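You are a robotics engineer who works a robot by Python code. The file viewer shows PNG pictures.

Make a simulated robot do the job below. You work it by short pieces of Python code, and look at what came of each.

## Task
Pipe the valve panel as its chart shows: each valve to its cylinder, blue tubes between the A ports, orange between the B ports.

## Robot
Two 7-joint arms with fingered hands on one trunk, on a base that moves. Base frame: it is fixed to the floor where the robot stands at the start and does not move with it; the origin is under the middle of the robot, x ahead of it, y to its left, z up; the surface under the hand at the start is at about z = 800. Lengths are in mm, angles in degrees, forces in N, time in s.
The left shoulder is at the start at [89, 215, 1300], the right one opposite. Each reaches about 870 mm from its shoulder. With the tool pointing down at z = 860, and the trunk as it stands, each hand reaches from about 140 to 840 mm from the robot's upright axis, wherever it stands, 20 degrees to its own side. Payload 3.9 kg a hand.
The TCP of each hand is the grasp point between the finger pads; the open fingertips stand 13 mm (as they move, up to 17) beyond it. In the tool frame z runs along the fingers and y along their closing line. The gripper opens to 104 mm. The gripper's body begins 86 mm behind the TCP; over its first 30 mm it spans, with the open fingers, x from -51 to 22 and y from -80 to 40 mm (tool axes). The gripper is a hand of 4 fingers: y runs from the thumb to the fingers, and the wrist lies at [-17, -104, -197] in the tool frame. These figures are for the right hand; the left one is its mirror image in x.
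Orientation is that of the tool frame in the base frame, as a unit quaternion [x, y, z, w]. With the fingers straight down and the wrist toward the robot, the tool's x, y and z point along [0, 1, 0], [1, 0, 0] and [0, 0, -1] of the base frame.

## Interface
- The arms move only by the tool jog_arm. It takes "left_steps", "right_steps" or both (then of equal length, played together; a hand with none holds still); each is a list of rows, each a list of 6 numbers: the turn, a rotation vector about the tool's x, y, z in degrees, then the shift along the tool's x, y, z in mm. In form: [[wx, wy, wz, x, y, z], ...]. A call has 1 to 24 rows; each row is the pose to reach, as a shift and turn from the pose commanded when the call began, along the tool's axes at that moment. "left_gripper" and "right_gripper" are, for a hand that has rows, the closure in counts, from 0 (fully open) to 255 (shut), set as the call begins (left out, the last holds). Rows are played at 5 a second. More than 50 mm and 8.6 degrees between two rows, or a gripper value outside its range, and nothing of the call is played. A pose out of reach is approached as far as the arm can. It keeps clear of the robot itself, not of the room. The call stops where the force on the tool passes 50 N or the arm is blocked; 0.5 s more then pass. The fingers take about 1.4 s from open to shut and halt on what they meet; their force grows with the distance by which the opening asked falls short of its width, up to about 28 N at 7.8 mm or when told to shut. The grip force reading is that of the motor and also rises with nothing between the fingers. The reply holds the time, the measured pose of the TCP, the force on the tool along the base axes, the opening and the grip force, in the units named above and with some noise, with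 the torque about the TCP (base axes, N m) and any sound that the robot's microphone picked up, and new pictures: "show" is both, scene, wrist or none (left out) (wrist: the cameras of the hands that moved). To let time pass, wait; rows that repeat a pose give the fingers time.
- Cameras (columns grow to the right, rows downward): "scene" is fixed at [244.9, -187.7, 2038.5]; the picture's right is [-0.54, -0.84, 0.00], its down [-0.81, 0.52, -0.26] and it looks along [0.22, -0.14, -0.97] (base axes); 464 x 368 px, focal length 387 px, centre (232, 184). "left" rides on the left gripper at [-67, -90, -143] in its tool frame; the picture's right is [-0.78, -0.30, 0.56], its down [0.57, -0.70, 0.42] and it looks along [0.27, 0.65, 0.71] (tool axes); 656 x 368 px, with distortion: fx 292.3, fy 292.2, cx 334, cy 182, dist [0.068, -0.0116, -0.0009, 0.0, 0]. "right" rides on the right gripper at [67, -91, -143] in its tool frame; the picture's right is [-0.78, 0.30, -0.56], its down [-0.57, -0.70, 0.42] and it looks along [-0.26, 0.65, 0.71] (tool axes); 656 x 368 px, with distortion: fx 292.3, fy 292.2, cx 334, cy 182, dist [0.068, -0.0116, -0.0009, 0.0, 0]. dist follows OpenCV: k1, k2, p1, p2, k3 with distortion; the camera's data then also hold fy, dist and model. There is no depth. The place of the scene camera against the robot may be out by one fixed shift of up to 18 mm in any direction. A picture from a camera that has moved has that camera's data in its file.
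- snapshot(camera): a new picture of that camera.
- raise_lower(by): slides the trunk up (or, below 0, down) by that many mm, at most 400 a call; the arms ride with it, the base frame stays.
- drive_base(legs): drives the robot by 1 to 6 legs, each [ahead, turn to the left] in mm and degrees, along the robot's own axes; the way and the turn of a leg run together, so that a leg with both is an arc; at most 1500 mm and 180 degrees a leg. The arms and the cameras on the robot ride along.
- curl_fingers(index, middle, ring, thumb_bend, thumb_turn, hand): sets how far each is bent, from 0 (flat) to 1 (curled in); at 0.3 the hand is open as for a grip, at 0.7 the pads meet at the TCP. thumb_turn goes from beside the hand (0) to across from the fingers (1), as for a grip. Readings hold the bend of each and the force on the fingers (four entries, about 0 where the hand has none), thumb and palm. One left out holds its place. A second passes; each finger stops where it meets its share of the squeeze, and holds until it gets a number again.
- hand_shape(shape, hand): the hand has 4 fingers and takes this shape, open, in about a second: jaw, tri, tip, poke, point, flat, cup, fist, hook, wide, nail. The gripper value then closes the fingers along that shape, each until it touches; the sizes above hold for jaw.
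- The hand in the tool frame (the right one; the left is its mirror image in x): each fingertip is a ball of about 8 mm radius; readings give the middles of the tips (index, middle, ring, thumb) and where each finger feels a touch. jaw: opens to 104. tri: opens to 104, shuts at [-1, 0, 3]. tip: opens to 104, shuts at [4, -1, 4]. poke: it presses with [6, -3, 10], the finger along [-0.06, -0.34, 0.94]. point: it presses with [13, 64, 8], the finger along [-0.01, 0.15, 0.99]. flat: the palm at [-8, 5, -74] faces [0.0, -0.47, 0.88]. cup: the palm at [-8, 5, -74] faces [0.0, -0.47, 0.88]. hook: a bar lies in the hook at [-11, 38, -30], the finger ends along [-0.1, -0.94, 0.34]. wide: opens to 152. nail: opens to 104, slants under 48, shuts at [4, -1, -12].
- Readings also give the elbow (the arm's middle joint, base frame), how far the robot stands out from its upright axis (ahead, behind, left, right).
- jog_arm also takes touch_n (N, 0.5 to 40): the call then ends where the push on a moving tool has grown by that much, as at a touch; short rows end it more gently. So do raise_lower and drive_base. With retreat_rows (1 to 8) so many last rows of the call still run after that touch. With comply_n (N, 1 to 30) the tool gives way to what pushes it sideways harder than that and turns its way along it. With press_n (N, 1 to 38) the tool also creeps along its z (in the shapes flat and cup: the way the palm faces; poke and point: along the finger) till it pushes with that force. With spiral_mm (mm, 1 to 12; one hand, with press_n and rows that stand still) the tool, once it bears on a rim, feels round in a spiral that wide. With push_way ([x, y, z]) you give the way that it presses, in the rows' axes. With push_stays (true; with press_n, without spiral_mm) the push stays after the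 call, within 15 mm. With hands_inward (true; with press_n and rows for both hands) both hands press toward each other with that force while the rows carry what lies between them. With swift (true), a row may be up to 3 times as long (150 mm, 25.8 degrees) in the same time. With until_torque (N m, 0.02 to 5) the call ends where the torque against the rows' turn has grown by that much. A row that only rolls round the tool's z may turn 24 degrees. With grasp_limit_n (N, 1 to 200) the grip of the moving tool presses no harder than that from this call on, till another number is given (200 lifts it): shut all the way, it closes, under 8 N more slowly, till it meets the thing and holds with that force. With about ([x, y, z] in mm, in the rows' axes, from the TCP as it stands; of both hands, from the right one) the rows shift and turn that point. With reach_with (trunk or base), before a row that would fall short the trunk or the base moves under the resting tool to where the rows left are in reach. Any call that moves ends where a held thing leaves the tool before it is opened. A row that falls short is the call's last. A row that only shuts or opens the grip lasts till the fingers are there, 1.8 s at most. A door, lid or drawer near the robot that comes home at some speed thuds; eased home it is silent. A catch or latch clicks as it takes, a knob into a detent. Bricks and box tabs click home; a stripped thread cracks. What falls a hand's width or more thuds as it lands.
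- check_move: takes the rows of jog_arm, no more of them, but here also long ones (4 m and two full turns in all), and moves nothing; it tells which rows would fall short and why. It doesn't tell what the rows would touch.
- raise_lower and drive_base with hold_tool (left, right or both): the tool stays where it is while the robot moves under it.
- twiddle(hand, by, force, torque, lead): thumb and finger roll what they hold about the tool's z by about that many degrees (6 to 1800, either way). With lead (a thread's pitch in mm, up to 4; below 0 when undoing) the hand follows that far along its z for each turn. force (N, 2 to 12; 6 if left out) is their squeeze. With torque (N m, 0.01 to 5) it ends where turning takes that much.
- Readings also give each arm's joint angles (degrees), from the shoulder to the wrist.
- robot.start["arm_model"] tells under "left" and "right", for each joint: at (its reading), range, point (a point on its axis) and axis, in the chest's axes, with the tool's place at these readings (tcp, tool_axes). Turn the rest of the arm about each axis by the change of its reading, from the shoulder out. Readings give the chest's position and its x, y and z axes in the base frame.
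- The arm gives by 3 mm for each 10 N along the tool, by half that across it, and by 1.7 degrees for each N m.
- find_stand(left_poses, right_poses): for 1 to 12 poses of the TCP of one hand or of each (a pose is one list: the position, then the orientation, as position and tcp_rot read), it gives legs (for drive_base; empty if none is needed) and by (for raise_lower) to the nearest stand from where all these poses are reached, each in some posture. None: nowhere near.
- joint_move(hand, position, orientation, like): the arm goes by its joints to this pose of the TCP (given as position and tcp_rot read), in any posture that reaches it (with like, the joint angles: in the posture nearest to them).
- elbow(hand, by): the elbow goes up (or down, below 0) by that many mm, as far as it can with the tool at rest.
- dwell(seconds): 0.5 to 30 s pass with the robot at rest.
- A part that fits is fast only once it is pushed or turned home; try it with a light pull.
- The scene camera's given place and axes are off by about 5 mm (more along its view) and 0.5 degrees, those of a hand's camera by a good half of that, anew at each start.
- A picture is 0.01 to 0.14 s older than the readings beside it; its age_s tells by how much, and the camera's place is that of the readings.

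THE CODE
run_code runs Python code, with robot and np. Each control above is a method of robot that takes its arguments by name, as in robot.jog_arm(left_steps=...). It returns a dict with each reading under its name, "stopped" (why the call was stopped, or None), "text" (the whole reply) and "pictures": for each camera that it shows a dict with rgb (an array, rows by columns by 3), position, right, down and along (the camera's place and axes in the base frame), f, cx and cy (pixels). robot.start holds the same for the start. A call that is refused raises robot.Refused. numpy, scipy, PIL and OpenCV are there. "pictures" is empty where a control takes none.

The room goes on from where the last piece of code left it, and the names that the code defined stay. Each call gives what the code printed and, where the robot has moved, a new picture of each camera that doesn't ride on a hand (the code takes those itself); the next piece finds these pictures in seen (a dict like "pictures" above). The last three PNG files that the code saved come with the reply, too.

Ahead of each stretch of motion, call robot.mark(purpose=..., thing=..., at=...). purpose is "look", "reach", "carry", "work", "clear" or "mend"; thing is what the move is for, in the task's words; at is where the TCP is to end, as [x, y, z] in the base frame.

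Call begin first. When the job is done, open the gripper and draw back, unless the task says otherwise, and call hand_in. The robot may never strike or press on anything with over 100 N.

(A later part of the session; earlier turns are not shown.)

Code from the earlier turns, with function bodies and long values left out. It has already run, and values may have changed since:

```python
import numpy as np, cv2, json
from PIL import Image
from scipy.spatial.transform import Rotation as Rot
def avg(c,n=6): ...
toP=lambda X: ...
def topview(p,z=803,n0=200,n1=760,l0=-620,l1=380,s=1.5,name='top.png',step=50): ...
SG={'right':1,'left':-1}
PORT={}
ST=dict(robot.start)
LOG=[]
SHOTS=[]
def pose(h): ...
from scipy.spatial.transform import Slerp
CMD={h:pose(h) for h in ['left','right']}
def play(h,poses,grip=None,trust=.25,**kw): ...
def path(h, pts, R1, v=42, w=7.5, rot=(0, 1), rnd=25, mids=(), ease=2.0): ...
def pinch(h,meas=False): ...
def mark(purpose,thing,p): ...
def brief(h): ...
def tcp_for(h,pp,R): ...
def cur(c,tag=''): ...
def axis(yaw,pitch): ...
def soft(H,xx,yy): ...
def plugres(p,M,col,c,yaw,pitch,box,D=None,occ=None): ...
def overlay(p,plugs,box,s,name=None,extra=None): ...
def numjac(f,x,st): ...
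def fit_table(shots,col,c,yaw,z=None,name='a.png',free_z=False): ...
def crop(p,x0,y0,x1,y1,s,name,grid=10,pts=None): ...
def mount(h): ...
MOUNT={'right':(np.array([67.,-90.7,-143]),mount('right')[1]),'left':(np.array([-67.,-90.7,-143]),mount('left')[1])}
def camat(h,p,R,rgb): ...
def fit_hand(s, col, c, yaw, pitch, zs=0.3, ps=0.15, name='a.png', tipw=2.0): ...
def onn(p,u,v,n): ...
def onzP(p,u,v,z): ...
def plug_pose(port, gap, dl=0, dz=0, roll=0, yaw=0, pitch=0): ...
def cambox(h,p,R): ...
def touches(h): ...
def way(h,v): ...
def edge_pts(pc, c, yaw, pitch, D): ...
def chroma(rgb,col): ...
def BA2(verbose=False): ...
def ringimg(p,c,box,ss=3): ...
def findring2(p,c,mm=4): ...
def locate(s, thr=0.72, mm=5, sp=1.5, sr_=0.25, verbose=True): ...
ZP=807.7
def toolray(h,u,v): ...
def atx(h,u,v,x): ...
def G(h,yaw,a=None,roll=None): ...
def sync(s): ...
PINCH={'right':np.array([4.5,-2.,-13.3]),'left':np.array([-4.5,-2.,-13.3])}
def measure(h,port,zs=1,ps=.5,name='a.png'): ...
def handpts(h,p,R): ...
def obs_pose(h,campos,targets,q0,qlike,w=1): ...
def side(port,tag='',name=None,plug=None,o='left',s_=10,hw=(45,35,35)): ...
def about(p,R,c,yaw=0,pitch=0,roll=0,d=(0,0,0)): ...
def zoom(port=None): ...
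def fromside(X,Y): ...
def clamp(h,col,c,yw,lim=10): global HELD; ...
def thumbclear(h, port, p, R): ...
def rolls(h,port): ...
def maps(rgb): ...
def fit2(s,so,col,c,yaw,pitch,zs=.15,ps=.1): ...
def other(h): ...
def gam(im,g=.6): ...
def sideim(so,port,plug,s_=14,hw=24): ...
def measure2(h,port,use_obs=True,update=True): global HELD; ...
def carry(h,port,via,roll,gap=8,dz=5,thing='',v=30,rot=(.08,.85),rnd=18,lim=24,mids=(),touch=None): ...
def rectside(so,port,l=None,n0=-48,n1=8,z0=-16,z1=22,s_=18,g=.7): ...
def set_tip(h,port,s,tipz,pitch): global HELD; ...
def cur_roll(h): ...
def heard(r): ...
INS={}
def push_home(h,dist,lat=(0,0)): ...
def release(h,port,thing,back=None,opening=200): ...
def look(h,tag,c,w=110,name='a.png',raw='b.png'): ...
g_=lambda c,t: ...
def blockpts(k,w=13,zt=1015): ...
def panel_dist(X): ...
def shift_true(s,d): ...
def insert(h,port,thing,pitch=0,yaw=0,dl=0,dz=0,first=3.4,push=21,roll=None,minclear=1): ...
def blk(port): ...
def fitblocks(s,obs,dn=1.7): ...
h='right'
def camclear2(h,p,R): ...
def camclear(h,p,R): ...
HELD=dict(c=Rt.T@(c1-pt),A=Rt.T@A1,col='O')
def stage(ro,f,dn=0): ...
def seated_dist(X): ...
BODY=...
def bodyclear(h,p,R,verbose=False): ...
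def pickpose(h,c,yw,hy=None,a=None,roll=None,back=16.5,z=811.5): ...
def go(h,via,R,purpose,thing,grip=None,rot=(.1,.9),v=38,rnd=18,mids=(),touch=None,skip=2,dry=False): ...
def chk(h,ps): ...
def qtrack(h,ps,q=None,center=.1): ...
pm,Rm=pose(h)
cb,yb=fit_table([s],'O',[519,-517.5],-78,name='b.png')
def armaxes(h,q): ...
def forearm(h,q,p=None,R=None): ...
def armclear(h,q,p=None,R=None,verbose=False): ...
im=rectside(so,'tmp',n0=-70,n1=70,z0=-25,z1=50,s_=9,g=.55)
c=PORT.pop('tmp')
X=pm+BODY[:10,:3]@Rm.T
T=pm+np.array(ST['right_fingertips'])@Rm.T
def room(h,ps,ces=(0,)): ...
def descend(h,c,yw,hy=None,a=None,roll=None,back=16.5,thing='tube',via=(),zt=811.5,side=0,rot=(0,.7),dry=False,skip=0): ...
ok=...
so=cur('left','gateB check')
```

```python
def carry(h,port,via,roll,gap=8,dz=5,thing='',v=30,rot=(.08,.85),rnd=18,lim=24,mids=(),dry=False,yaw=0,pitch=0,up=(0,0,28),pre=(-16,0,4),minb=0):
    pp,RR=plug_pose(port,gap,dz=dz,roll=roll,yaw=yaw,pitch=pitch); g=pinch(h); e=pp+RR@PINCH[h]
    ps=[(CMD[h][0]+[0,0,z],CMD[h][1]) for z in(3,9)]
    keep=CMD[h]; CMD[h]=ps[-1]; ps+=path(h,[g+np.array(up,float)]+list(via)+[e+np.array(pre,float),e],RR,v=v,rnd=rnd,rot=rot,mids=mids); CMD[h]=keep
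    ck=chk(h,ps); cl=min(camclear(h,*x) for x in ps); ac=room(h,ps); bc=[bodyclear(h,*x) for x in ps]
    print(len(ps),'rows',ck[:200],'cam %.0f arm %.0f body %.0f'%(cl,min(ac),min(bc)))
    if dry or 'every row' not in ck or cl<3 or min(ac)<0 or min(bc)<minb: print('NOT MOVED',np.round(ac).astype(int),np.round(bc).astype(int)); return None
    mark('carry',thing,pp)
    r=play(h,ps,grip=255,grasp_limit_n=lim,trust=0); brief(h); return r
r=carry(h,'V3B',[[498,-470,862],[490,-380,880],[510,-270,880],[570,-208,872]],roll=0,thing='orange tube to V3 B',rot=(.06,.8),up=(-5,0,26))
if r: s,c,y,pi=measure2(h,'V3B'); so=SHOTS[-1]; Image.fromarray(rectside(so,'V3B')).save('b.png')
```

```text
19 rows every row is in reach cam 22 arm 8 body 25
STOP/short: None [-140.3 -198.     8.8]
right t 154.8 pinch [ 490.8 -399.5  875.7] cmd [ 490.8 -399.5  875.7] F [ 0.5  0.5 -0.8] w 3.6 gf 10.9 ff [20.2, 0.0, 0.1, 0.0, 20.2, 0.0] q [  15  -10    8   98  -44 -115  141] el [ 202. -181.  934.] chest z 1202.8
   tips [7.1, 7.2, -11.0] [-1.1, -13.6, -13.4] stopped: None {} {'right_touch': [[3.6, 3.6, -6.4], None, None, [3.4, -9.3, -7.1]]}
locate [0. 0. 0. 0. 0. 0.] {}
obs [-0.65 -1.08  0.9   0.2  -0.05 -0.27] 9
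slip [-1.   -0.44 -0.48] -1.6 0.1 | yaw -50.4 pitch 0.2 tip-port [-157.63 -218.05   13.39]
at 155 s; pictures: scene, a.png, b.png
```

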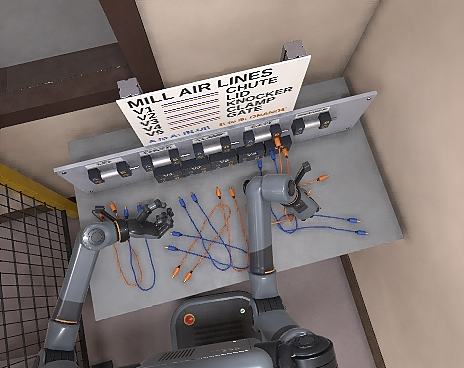

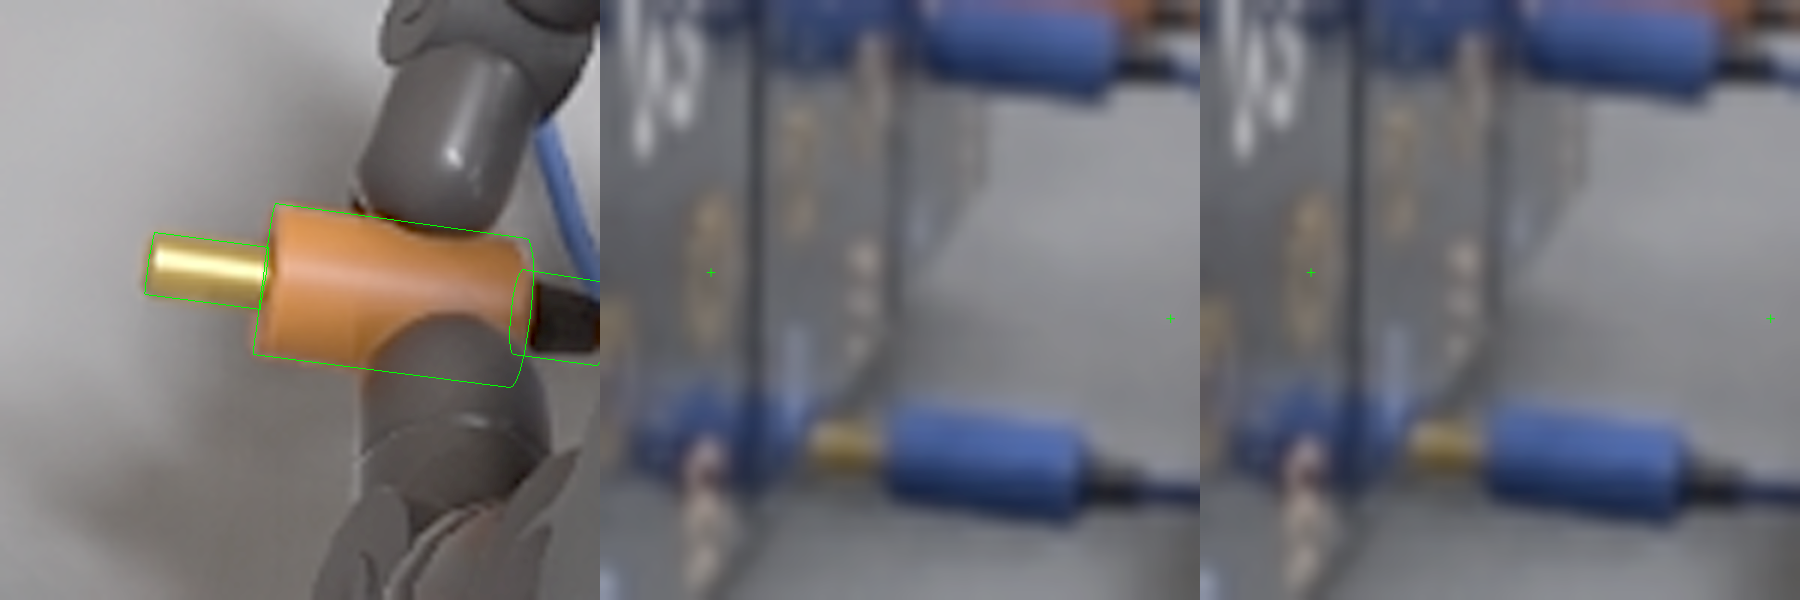

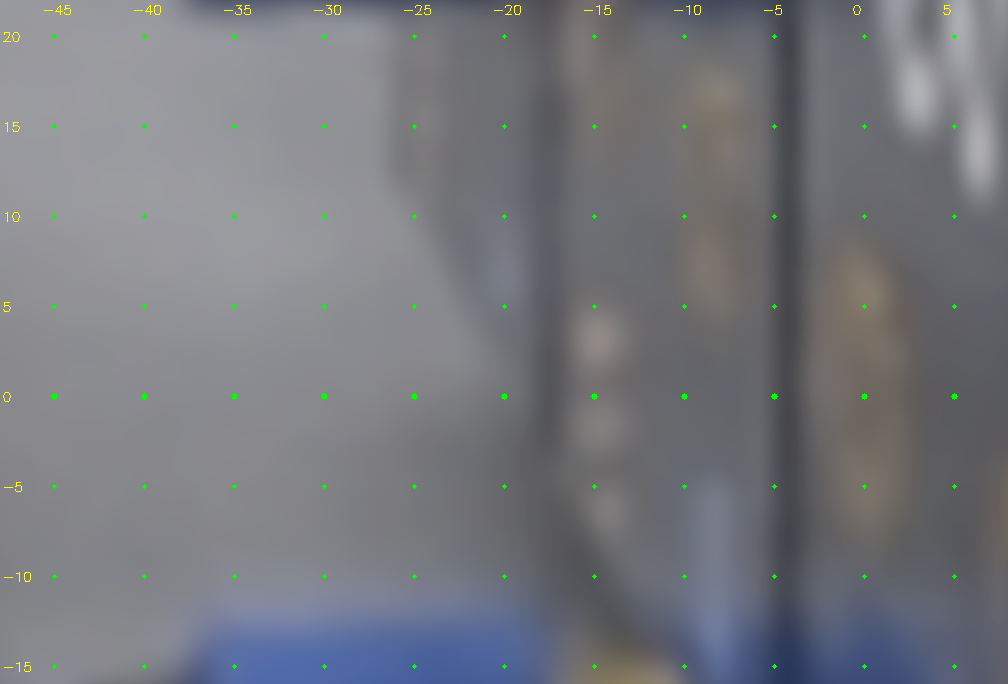

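```python
print([ (k,v) for k,v in LOG[-1].items() if 'short' in k or 'row' in k]); 
for L in LOG[-3:]: print([l for l in L['text'].split('\n') if not l.startswith(('left_','right_','chest'))])
qn=np.array(ST['right_joint angles'])
pp,RR=plug_pose('V3B',8,dz=5,roll=0); e=pp+RR@PINCH[h]; g=pinch(h)
tilt=lambda R,d:(lambda A:A@axis(0,d)@A.T@R)(axis(np.degrees(np.arctan2(*(R@HELD['A'])[1::-1,0])),0))
R0=CMD[h][1]; Rm_=Slerp([0,1],Rot.from_matrix([R0,RR]))([.25,.5]).as_matrix()
for nm,via,mids,rot in [('plain',[[510,-300,880],[570,-215,872]],(),(0,.8)),('tilt',[[510,-300,880],[570,-215,872]],(tilt(Rm_[0],12),tilt(Rm_[1],10)),(0,.9)),('quick',[[510,-370,875],[525,-290,875],[570,-215,872]],(tilt(Rm_[0],10),tilt(Rm_[1],8)),(0,.6))]:
    ps=path(h,via+[e+[-16,0,4],e],RR,v=30,rot=rot,mids=mids,rnd=18); print(nm,len(ps),chk(h,ps)[:200])
    for ce in(0,.1):
        Q=qtrack(h,ps,center=ce); print('   j6',Q[:,5].round().astype(int),'j2',Q[:,1].round().astype(int),'e',Q[:,7].max().round())
```

```text
[]
['t: 150.6', "right joints allow a turn about the tool's z of: [20.0, -220.0]", 'trunk travel left (down, up): [-655.0, 285.0]', 'robot x, y, heading: [49.4, -9.3, -23.6]', 'stands out: [621.0, 235.0, 467.0, 477.0]', "stopped in row 4 (right hand): the force on the tool changed by as much as was asked; the commanded pose now lies on the row's line, as far along as the tool got"]
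['t: 152.5', "right joints allow a turn about the tool's z of: [20.0, -220.0]", 'trunk travel left (down, up): [-655.0, 285.0]', 'robot x, y, heading: [49.4, -9.3, -23.6]', 'stands out: [621.0, 235.0, 467.0, 475.0]']
['t: 154.8', "right hand out of reach, approached as far as the arm can: row 8 (row 8: the arm would meet the robot's body; short by 9.0 mm and 2.0 degrees)", "right joints allow a turn about the tool's z of: [0.0, -210.0]", 'trunk travel left (down, up): [-655.0, 285.0]', 'robot x, y, heading: [49.4, -9.3, -23.6]', 'stands out: [546.0, 235.0, 466.0, 394.0]']
plain 12 right hand would fall short: row 1, 2, 3, 4 (row 1: the arm would meet the robot's body; short by 7.0 mm and 1.0 degrees; another posture of the arm reaches the last pose; with reach_with the robot lo
   j6 [-114 -114 -113 -111 -109 -107 -105 -103 -101 -100  -99  -99] j2 [-11 -13 -14 -15 -15 -14 -14 -14 -13 -14 -14 -13] e 0.0
   j6 [-111 -109 -109 -108 -108 -107 -105 -104 -103 -102 -101 -101] j2 [-16 -19 -20 -19 -17 -16 -14 -13 -11 -11 -10 -10] e 0.0
tilt 12 every row is in reach
   j6 [-114 -112 -108 -103 -102 -101 -101 -101 -101 -101 -100  -99] j2 [-11 -12 -14 -14 -14 -14 -14 -14 -14 -13 -13 -13] e 0.0
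   j6 [-110 -107 -105 -101 -101 -101 -101 -102 -102 -102 -101 -101] j2 [-16 -19 -19 -17 -16 -14 -14 -13 -12 -11 -10 -10] e 0.0
quick 13 every row is in reach
   j6 [-114 -110 -104 -102 -101 -101 -101 -102 -102 -102 -101 -100  -99] j2 [-10 -11 -12 -11 -11 -10 -10 -10 -10 -12 -13 -13 -12] e 0.0
   j6 [-110 -105 -101 -100 -100 -100 -101 -102 -102 -103 -102 -101 -101] j2 [-16 -18 -17 -15 -13 -12 -11 -10 -10 -11 -11 -10 -10] e 0.0
at 155 s; pictures: scene
```

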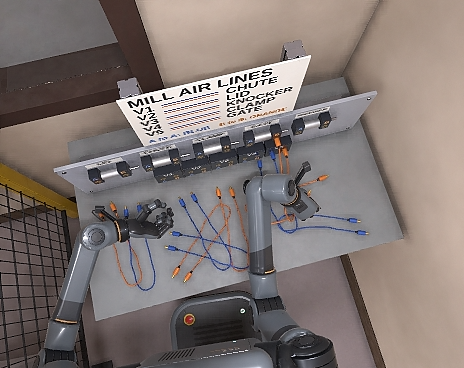

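```python
pp,RR=plug_pose('V3B',11,dz=5,roll=0); e=pp+RR@PINCH[h]
r=go(h,[[510,-370,875],[525,-290,875],[570,-215,872],e+[-16,0,4],e],RR,'carry','orange tube to V3 B',rot=(0,.65),v=30,mids=(tilt(Rm_[0],11),tilt(Rm_[1],9)))
pm,Rm=pose(h); print((pm-pp).round(1),np.degrees(Rot.from_matrix(Rm@RR.T).as_rotvec()).round(2))
if r: s,c,y,pi=measure2(h,'V3B'); so=SHOTS[-1]; Image.fromarray(rectside(so,'V3B')).save('b.png')
```

```text
13 rows every row is in reach cam clear 24 body [53, 53, 53, 53, 53, 53, 53, 53, 53, 53, 53, 36, 29]
right t 158.0 pinch [ 628.7 -201.4  866.5] cmd [ 629.  -202.3  867.2] F [-0.6  0.   0.1] w 4.2 gf 10.4 ff [13.9, 0.0, 0.1, 0.1, 13.4, 0.1] q [  23   -1  -23   88  -22 -105  131] el [ 236. -210.  945.] chest z 1202.8
   tips [7.1, 7.2, -11.0] [0.1, -13.8, -13.0] stopped: None {} {'right_touch': [[4.1, 2.7, -5.1], None, None, [2.0, -9.9, -9.2]]}
[-0.4  1.2 -0.9] [0.1 0.  0.1]
locate [-0.72  0.93 -0.83 -0.09 -0.02  0.02] {'CLAMPB': (0.96, [-0.0, -0.1]), 'V3A': (0.73, [-0.0, -0.0]), 'V4A': (0.75, [-0.0, 0.2]), 'V4B': (0.87, [0.0, -0.1])}
obs [-0.61 -1.38  0.75  0.23 -0.04 -0.27] 9
slip [0.32 0.79 4.47] -1.0 1.8 | yaw -1.0 pitch 1.8 tip-port [-11.5    1.85   8.77]
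at 158 s; pictures: scene, a.png, b.png
```

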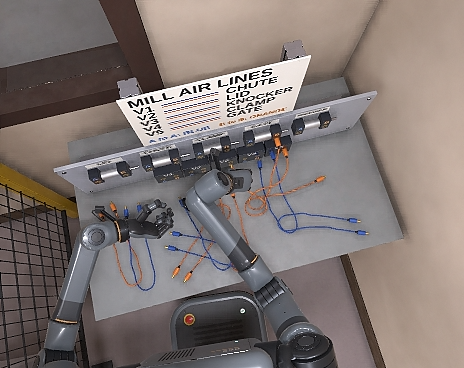

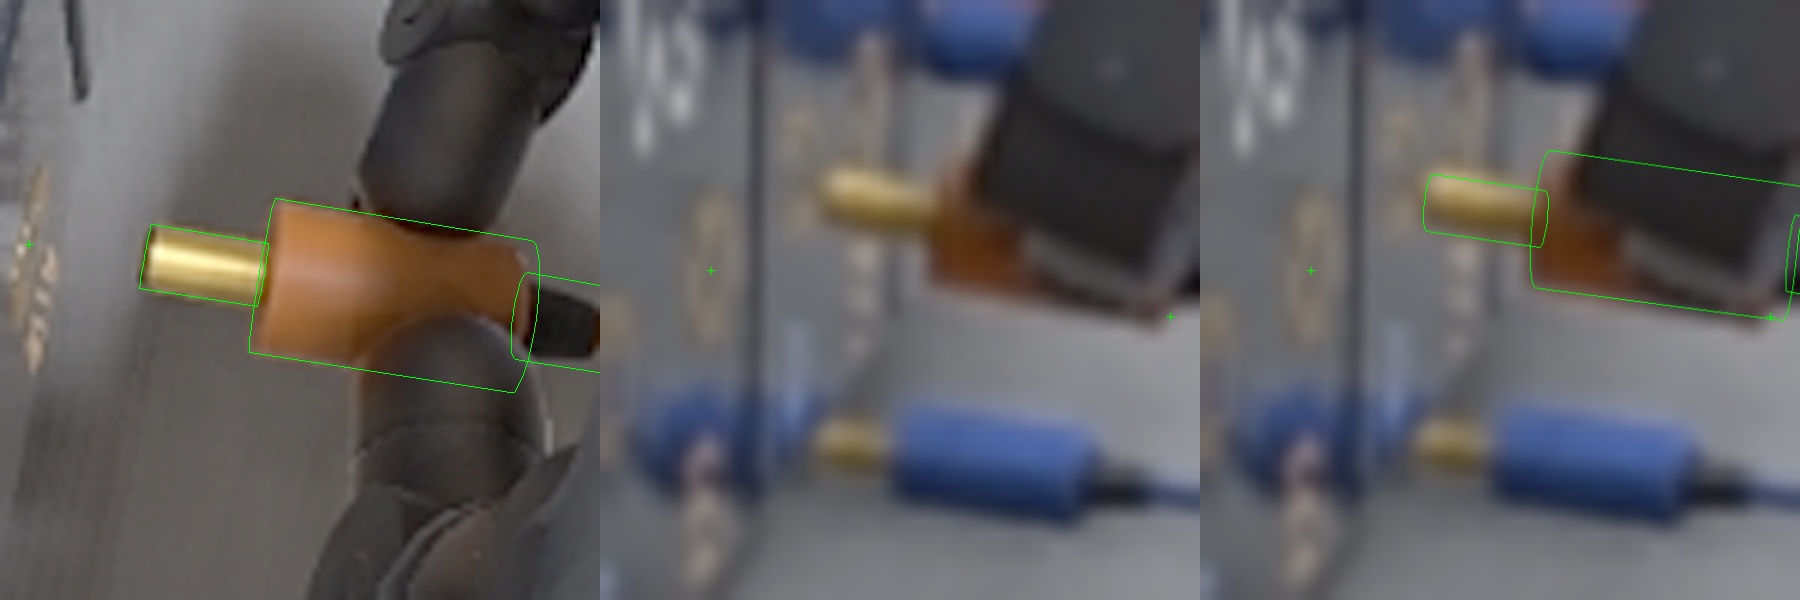

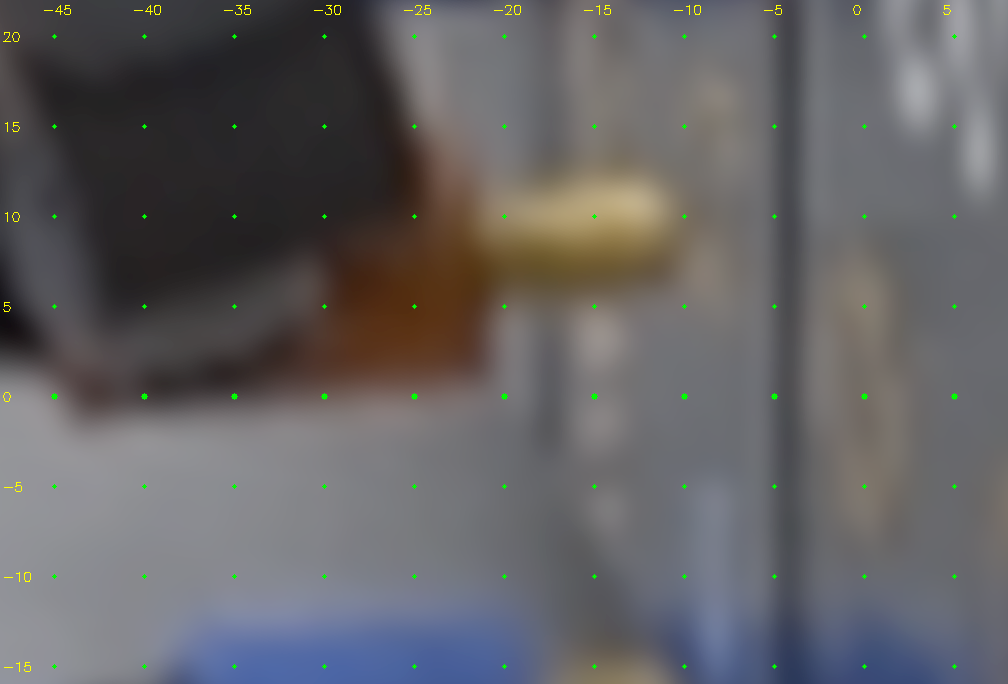

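```python
set_tip(h,'V3B',s,9.3,5.0); rolls(h,'V3B')
for ro in(0,10,15,20):
    p_,R_=plug_pose('V3B',-13.5,roll=ro); t,M=MOUNT[h]; print(ro,(p_+R_@t).round(),(p_+R_@(t+M@[0,0,-28])).round(),end=' '); bodyclear(h,p_,R_,True)
```

```text
tip-port [-11.46   2.06   9.3 ] yaw 0.3 pitch 5.0 pinch in plug axes [-16.   -2.3   1.6] d [ 0.9  -0.26  0.36]
-20 cam -12 knuckles 84.7 | -15 cam -12 knuckles 81.4 | -10 cam -6 knuckles 78.4 | -5 cam -6 knuckles 75.9 | 0 cam -6 knuckles 73.8 | 5 cam -6 knuckles 72.3 | 10 cam -6 knuckles 71.4 | 15 cam -6 knuckles 71.0 | 20 cam -6 knuckles 71.2 | 25 cam -6 knuckles 72.0 | 30 cam -6 knuckles 73.4 | 35 cam -6 knuckles 75.3 | 
0 [ 685. -159. 1019.] [ 689. -147. 1044.] plugs iPIP 74 | panel thIP 3 | bench rPIP 51 | cam-plugs 172 cam-panel -5 wrist [ 594. -126. 1047.]
10 [ 685. -188. 1024.] [ 689. -180. 1051.] plugs iP 67 | panel thIP 3 | bench rPIP 47 | cam-plugs 144 cam-panel -5 wrist [ 594. -160. 1057.]
15 [ 685. -202. 1025.] [ 689. -197. 1052.] plugs iP 65 | panel thIP 3 | bench iDIP 45 | cam-plugs 130 cam-panel -5 wrist [ 594. -178. 1060.]
20 [ 685. -217. 1024.] [ 689. -214. 1052.] plugs iP 62 | panel thIP 3 | bench mPIP 43 | cam-plugs 116 cam-panel -5 wrist [ 594. -196. 1061.]
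at 158 s; pictures: none, as the robot has not moved
```

```python
def approach(h,port,thing,gap=3.5,pitch=0,yaw=0,dl=0,dz=0,roll=None,grip=None):
    ro=cur_roll(h) if roll is None else roll; p1,R1=plug_pose(port,gap,dl=dl,dz=dz,roll=ro,pitch=pitch,yaw=yaw)
    p0,R0=CMD[h]; sl=Slerp([0,1],Rot.from_matrix([R0,R1])); n=max(2,int(np.ceil(np.linalg.norm(p1-p0)/5)),int(np.ceil(np.degrees(Rot.from_matrix(R1@R0.T).magnitude())/4)))
    ps=[(p0+(p1-p0)*f,sl(f).as_matrix()) for f in np.arange(1,n+1)/n]
    mark('carry',thing,p1); r=play(h,ps,trust=0,**({'grip':255,'grasp_limit_n':grip} if grip else {})); brief(h); return r
r=approach(h,'V3B','orange tube to V3 B',gap=4,pitch=3,yaw=-.5,grip=26)
s,c,y,pi=measure2(h,'V3B',update=False); so=SHOTS[-1]; Image.fromarray(rectside(so,'V3B')).save('b.png')
```

```text
right t 159.1 pinch [ 636.6 -202.9  857.9] cmd [ 635.7 -203.   857.8] F [-0.1 -0.8 -0.1] w 4.4 gf 11.7 ff [12.4, 0.1, 0.1, 0.1, 12.3, 0.0] q [  25   -1  -22   84  -21 -105  131] el [ 244. -208.  950.] chest z 1202.8
   tips [7.1, 7.2, -11.0] [0.1, -13.8, -13.0] stopped: None {} {'right_touch': [[3.7, 2.7, -6.1], None, None, [2.1, -9.4, -7.5]]}
locate [ 0.42  0.57 -0.38 -0.04  0.03  0.01] {}
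obs [-0.39 -1.34  0.66  0.16 -0.04 -0.26] 8
slip [-0.04  0.16  0.65] -0.6 0.1 | yaw -1.1 pitch 3.1 tip-port [-3.61  0.67  0.06]
at 159 s; pictures: scene, a.png, b.png
```

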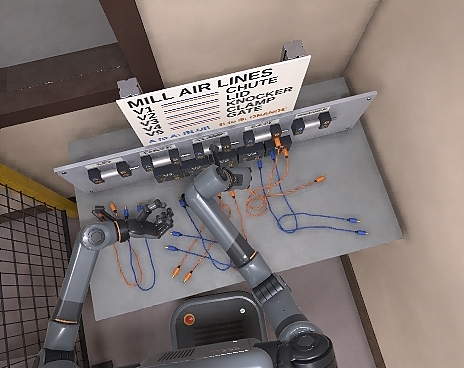

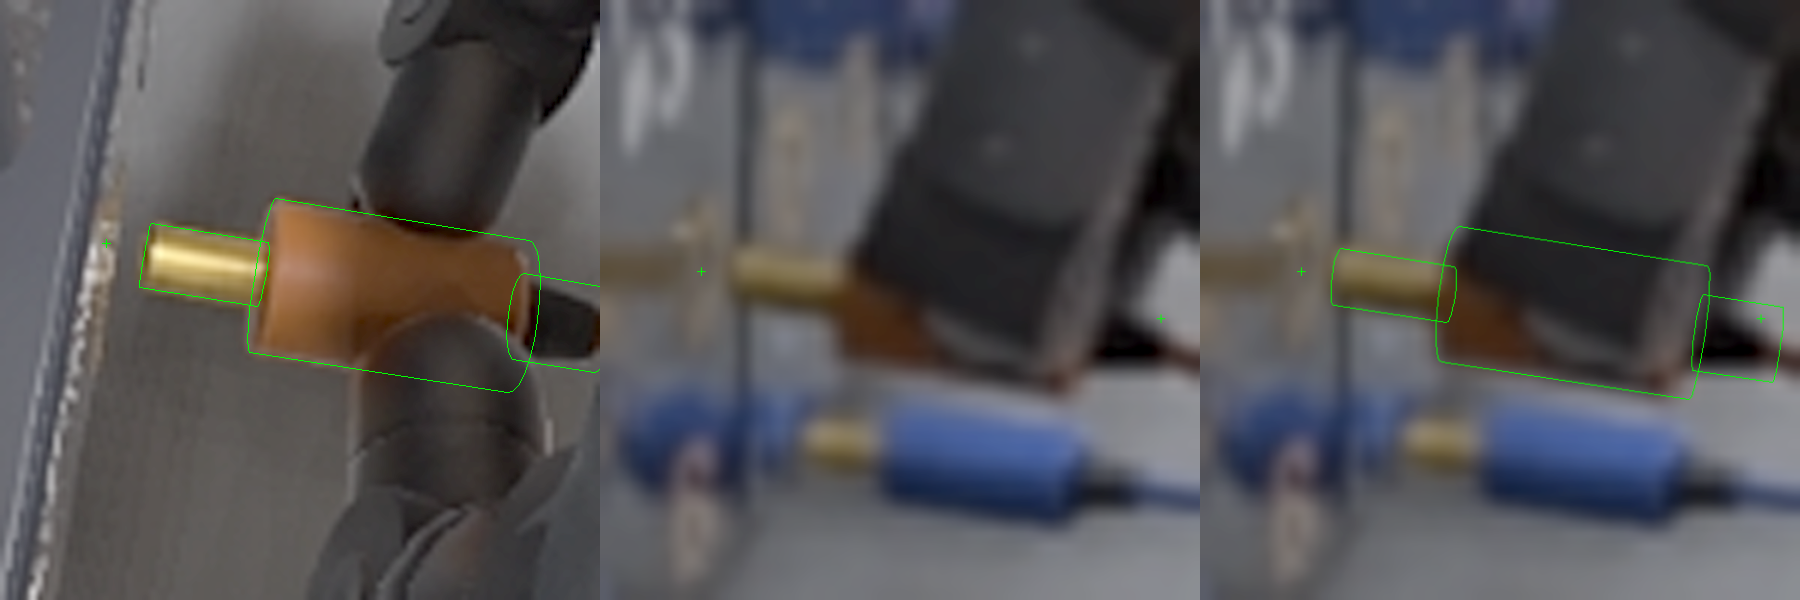

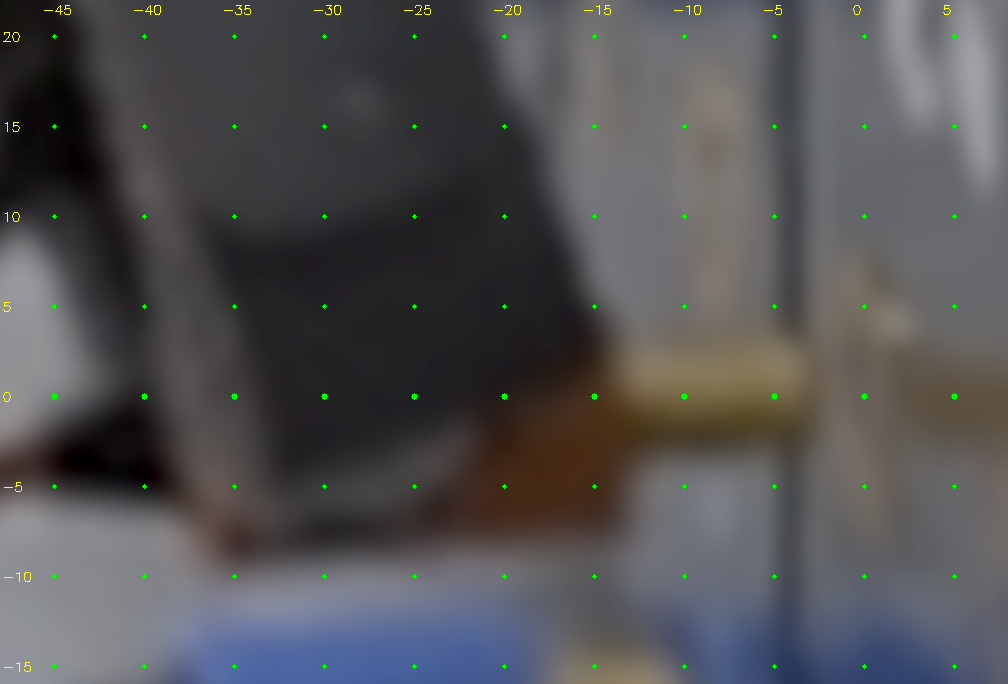

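```python
def insert(h,port,thing,pitch=0,yaw=0,dl=0,dz=0,first=3.4,push=21,roll=None,minclear=1,lift=(0,0),tn=22):
    ro=cur_roll(h) if roll is None else roll; P_=lambda gap:plug_pose(port,gap,dl=dl,dz=dz,roll=ro,pitch=pitch,yaw=yaw)
    pe,R1=P_(0); fwd=np.array([1,0,0.]); cc=camclear(h,pe+13.5*fwd,R1); print('cam clear at end',round(cc,1),'knuckles',round(thumbclear(h,port,pe+12*fwd,R1),1))
    ck=chk(h,[(pe,R1),(pe+push*fwd,R1)])
    if cc<minclear or 'every row' not in ck: print(ck,'NOT MOVED'); return None
    mark('work',thing,pe+11*fwd); INS.update(pe=pe,R=R1)
    p0,R0=CMD[h]; p1=pe-3*fwd; sl=Slerp([0,1],Rot.from_matrix([R0,R1])); n=max(1,int(np.ceil(np.linalg.norm(p1-p0)/5)),int(np.ceil(np.degrees(Rot.from_matrix(R1@R0.T).magnitude())/2.5)))
    ps=[]
    for f in np.arange(1,n+1)/n:
        g=min(1,f*1.25); q=p0+(p1-p0)*g; q[0]=p0[0]+(p1[0]-p0[0])*f; ps.append((q,sl(g).as_matrix()))
    ps+=[(pe+fwd*x,R1) for x in np.r_[-1.5,np.arange(0,first+.1,1.7)]]
    r=play(h,ps,touch_n=4,trust=0)
    if r['stopped']: brief(h); print('stopped at depth',(CMD[h][0]-pe).round(1)); return False
    F=toP(ST[h+'_ft_force']); print('F at',first,F.round(1))
    if F[0]<-2.6: brief(h); return False
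    L=np.array([0,lift[0],lift[1]]); xs=np.r_[np.arange(first+2.4,push,2.4),push,push]
    if np.any(L): xs=np.r_[first+1,xs]
    r=play(h,[(pe+fwd*x+L,R1) for x in xs],touch_n=tn,trust=0); brief(h)
    print('HEARD',heard(r),'depth',(pose(h)[0]-pe).round(1)); return heard(r)
def after(port,name='a.png'):
    so=cur(other(h),'obs'); locate(so,thr=.75,verbose=False); s=cur(h,'pushed'); u0=270 if h=='right' else 278
    im=rectside(so,port); im2=cv2.resize(gam(crop(s['p'],u0,180,u0+120,300,6,None)),(im.shape[0],im.shape[0]))
    Image.fromarray(np.hstack([im,im2])).save(name); return s,so
res=insert(h,'V3B','orange tube into V3 B',pitch=3,yaw=-.5,dl=-.6,dz=-.1,lift=(0,1.5),push=20,minclear=0)
s,so=after('V3B')
```

```text
cam clear at end 4.4 knuckles 73.3
F at 3.4 [-3.9 -0.1  0.2]
right t 160.6 pinch [ 642.8 -204.5  858.3] cmd [ 643.1 -203.6  857.9] F [-3.9 -0.1  0.2] w 4.4 gf 23.2 ff [17.1, 0.0, 0.0, 0.1, 16.4, 0.1] q [  26   -2  -21   82  -21 -104  131] el [ 249. -208.  952.] chest z 1202.8
   tips [7.1, 7.2, -11.0] [0.1, -13.8, -13.0] stopped: None {} {'right_touch': [[3.2, 2.5, -6.5], None, None, [1.4, -10.3, -7.4]]}
at 161 s; pictures: scene, a.png
```

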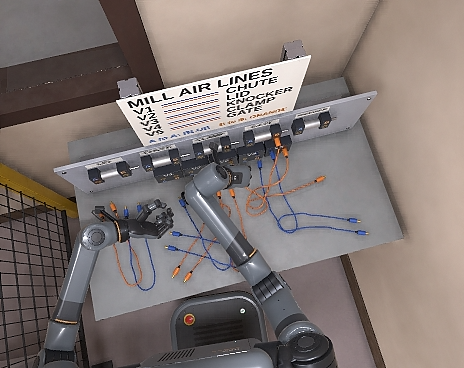

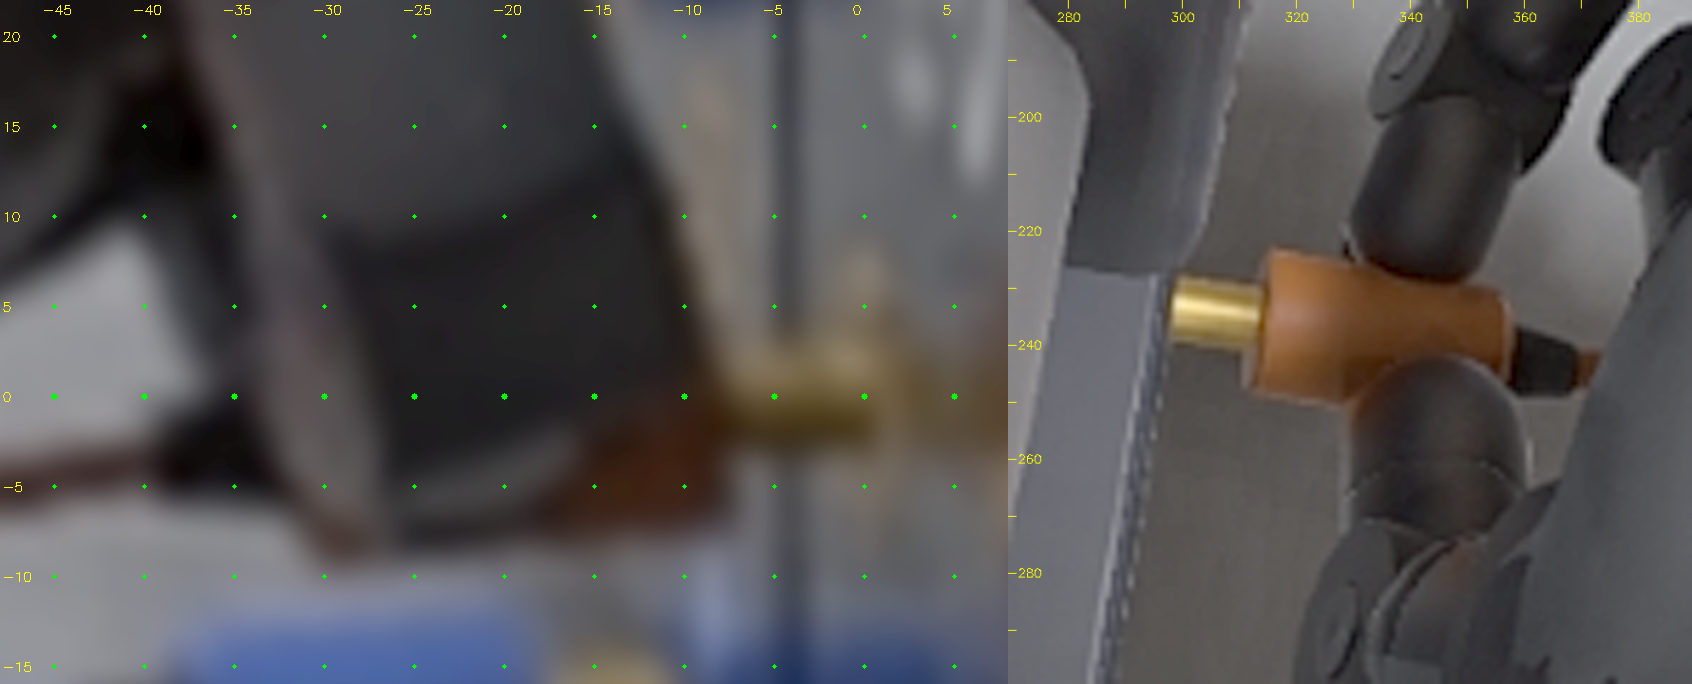

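```python
def push_home(h,dist,lat=(0,0),pre=True,tn=22,step=2.2):
    p,R=CMD[h]; xs=np.r_[([.6] if pre and np.any(lat) else []),np.arange(step,dist,step),dist,dist]
    r=play(h,[(p+[x,lat[0],lat[1]],R) for x in xs],touch_n=tn,trust=0); brief(h); print('HEARD',heard(r),'moved',(pose(h)[0]-p).round(1)); return r
r=push_home(h,15,lat=(.2,1.9)); s,so=after('V3B')
```

```text
right t 162.5 pinch [ 654.6 -205.2  860.5] cmd [ 658.1 -203.4  859.8] F [-14.2   0.4  -1.6] w 3.3 gf 25.9 ff [24.1, 0.0, 0.0, 0.0, 25.1, 0.1] q [  29   -2  -21   78  -20 -104  131] el [ 265. -208.  960.] chest z 1202.2
   tips [7.1, 7.2, -11.0] [-3.5, -13.1, -13.1] stopped: None {'heard': 'snap'} {'right_touch': [[3.2, 2.3, -5.6], None, None, [-0.2, -7.4, -8.3]]}
HEARD snap moved [11.4 -1.6  2.6]
at 163 s; pictures: scene, a.png
```

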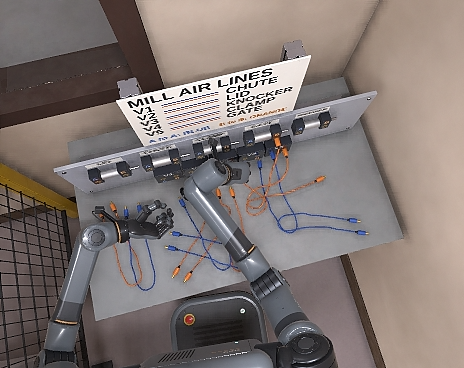

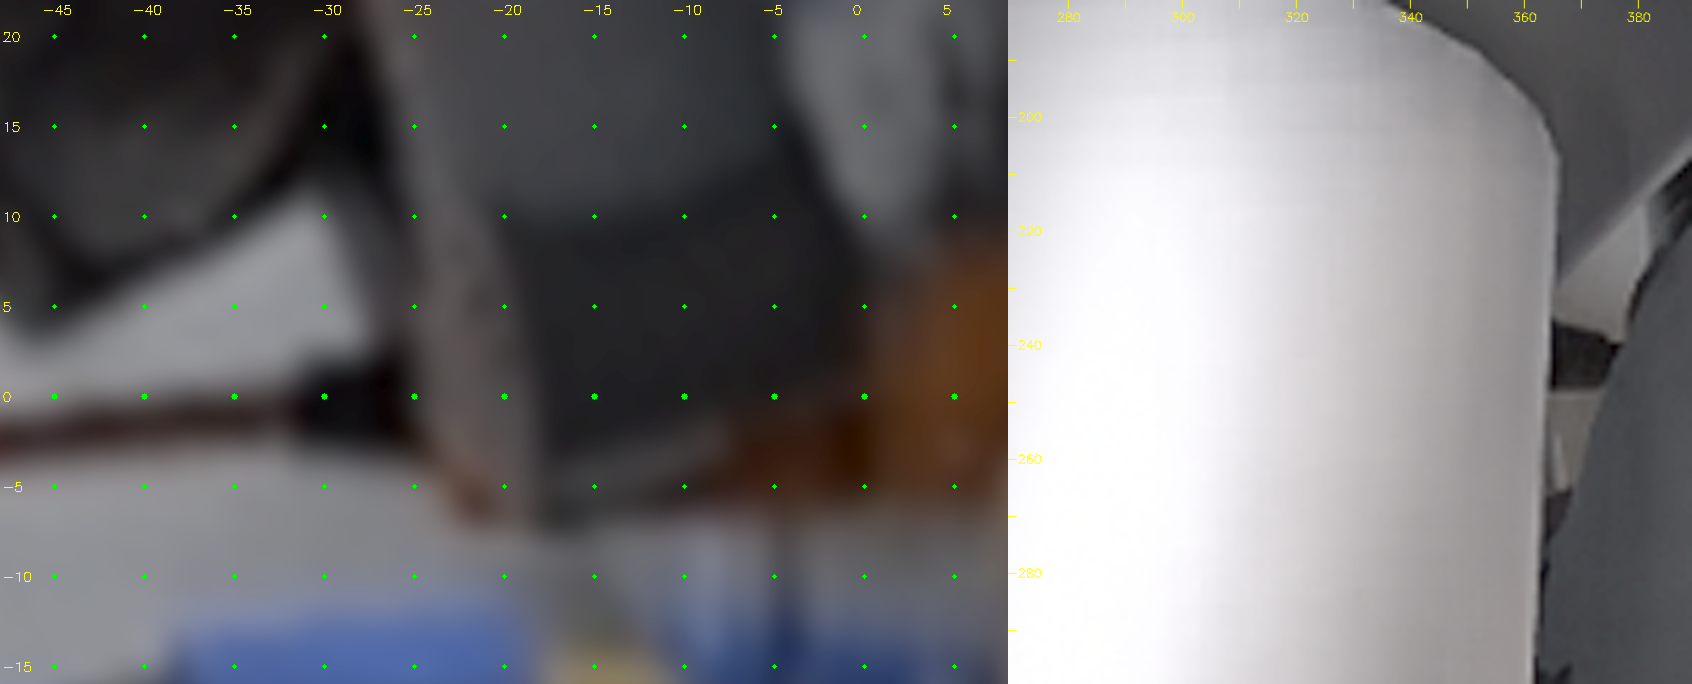

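```python
ok=release(h,'V3B','orange tube at V3 B',back=6); print(ok)
sc=cur('scene','after V3B')
Image.fromarray(gam(topview(sc['p'],z=805,l0=-640,l1=-40,n0=280,n1=700,s=2.2,name=None,step=50),.8)).save('a.png')
so=cur('left','after V3B'); Image.fromarray(cv2.resize(gam(so['p']['rgb'])[::-1,::-1],None,fx=2,fy=2,interpolation=cv2.INTER_CUBIC)).save('b.png')
```

```text
right t 163.6 pinch [ 652.4 -203.   860.5] cmd [ 649.1 -203.4  859.8] F [ 3.6 -1.6 -2.5] w 3.1 gf 25.5 ff [25.8, 0.1, 0.1, 0.0, 25.1, 0.1] q [  28   -1  -22   80  -19 -104  132] el [ 260. -212.  957.] chest z 1202.6
   tips [7.1, 7.2, -11.0] [-1.8, -12.7, -12.4] stopped: None {} {'right_touch': [[6.1, 3.0, -5.6], None, None, [1.8, -7.6, -7.7]]}
PULL [ 3.6 -1.6 -2.5]
True
at 165 s; pictures: scene, a.png, b.png
```

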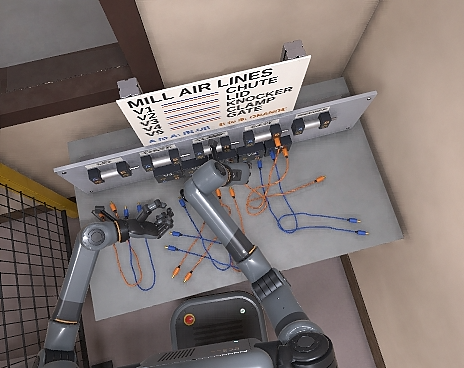

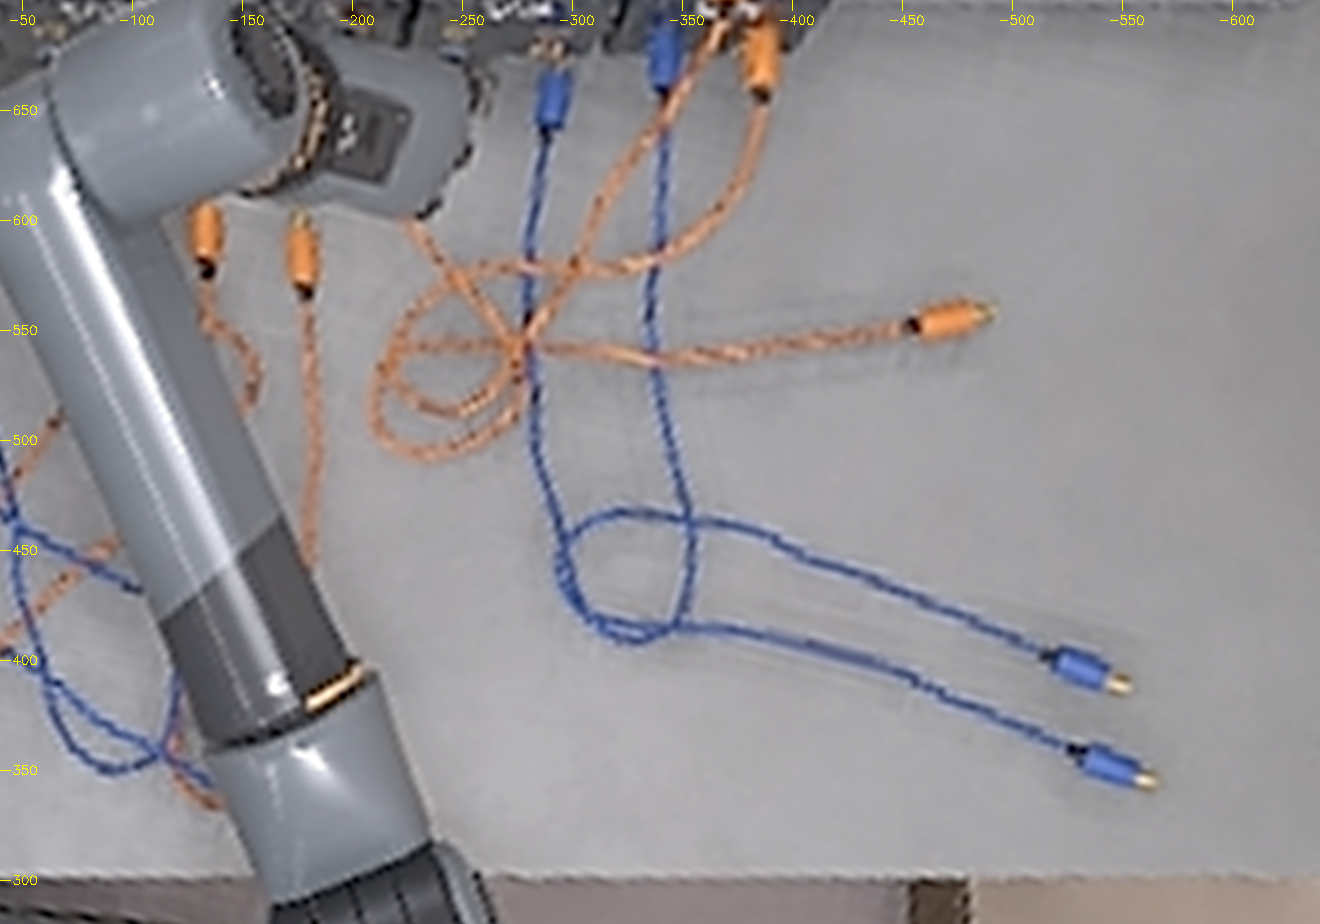

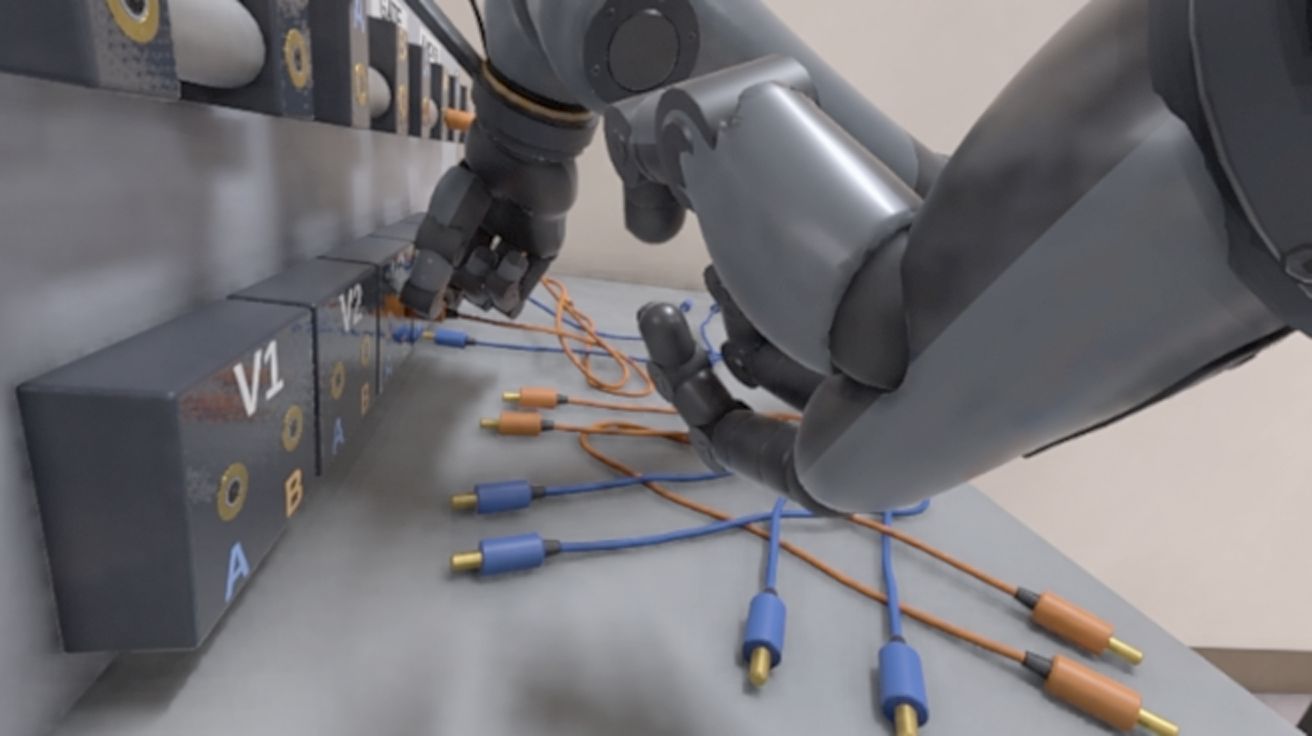

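```python
def go(h,via,R,purpose,thing,grip=None,rot=(.1,.9),v=38,rnd=18,mids=(),touch=None,skip=2,dry=False,minb=0):
    ps=path(h,via,R,v=v,rnd=rnd,rot=rot,mids=mids); ck=chk(h,ps); Q=qtrack(h,ps,center=0)
    cl=min(camclear(h,*x) for x in ps); bc=np.array([bodyclear(h,*x) for x in ps]); ac=np.array([armclear(h,q[:7],*x) for q,x in zip(Q,ps)])
    print(len(ps),'rows',ck[:200],'cam %.0f body %.0f arm %.0f (end %.0f) j6 %.0f..%.0f j2min %.0f'%(cl,bc[skip:].min(),ac.min(),ac[-1],Q[:,5].min(),Q[:,5].max(),Q[:,1].min()))
    if dry or 'every row' not in ck or cl<0 or bc[skip:].min()<minb or ac.min()<0: print('NOT MOVED',bc.round().astype(int),ac.round().astype(int)); return None
    mark(purpose,thing,ps[-1][0])
    r=play(h,ps,grip=grip,**({'touch_n':touch} if touch else {})); brief(h); return r
g=pinch(h)
r=go(h,[g+[-8,0,22],g+[-55,-5,32],[535,-280,885],[530,-390,872],[550,-472,850]],G(h,-66,25,12),'reach','orange tube for KNOCKER B',grip=192,rot=(.12,1),rnd=14,mids=(G(h,-30,32,14),G(h,-52,33,12)))
if r: s=look(h,'O5a hover',[545,-475],w=80)
```

```text
12 rows every row is in reach cam 12 body 31 arm 24 (end 24) j6 -114..-106 j2min -1
right t 167.5 pinch [ 552.2 -471.8  850. ] cmd [ 550.5 -472.   850. ] F [0.6 0.8 0.4] w 25.1 gf 0.0 ff [0.1, 0.0, 0.0, 0.1, 0.0, 0.0] q [  24    9    4   77  -25 -112  152] el [ 250. -273.  956.] chest z 1201.8
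   tips [8.4, 20.7, -11.9] [1.1, -21.7, -12.4] stopped: None {} {}
locate [0. 0. 0. 0. 0. 0.] {}
at 168 s; pictures: scene, b.png, a.png
```

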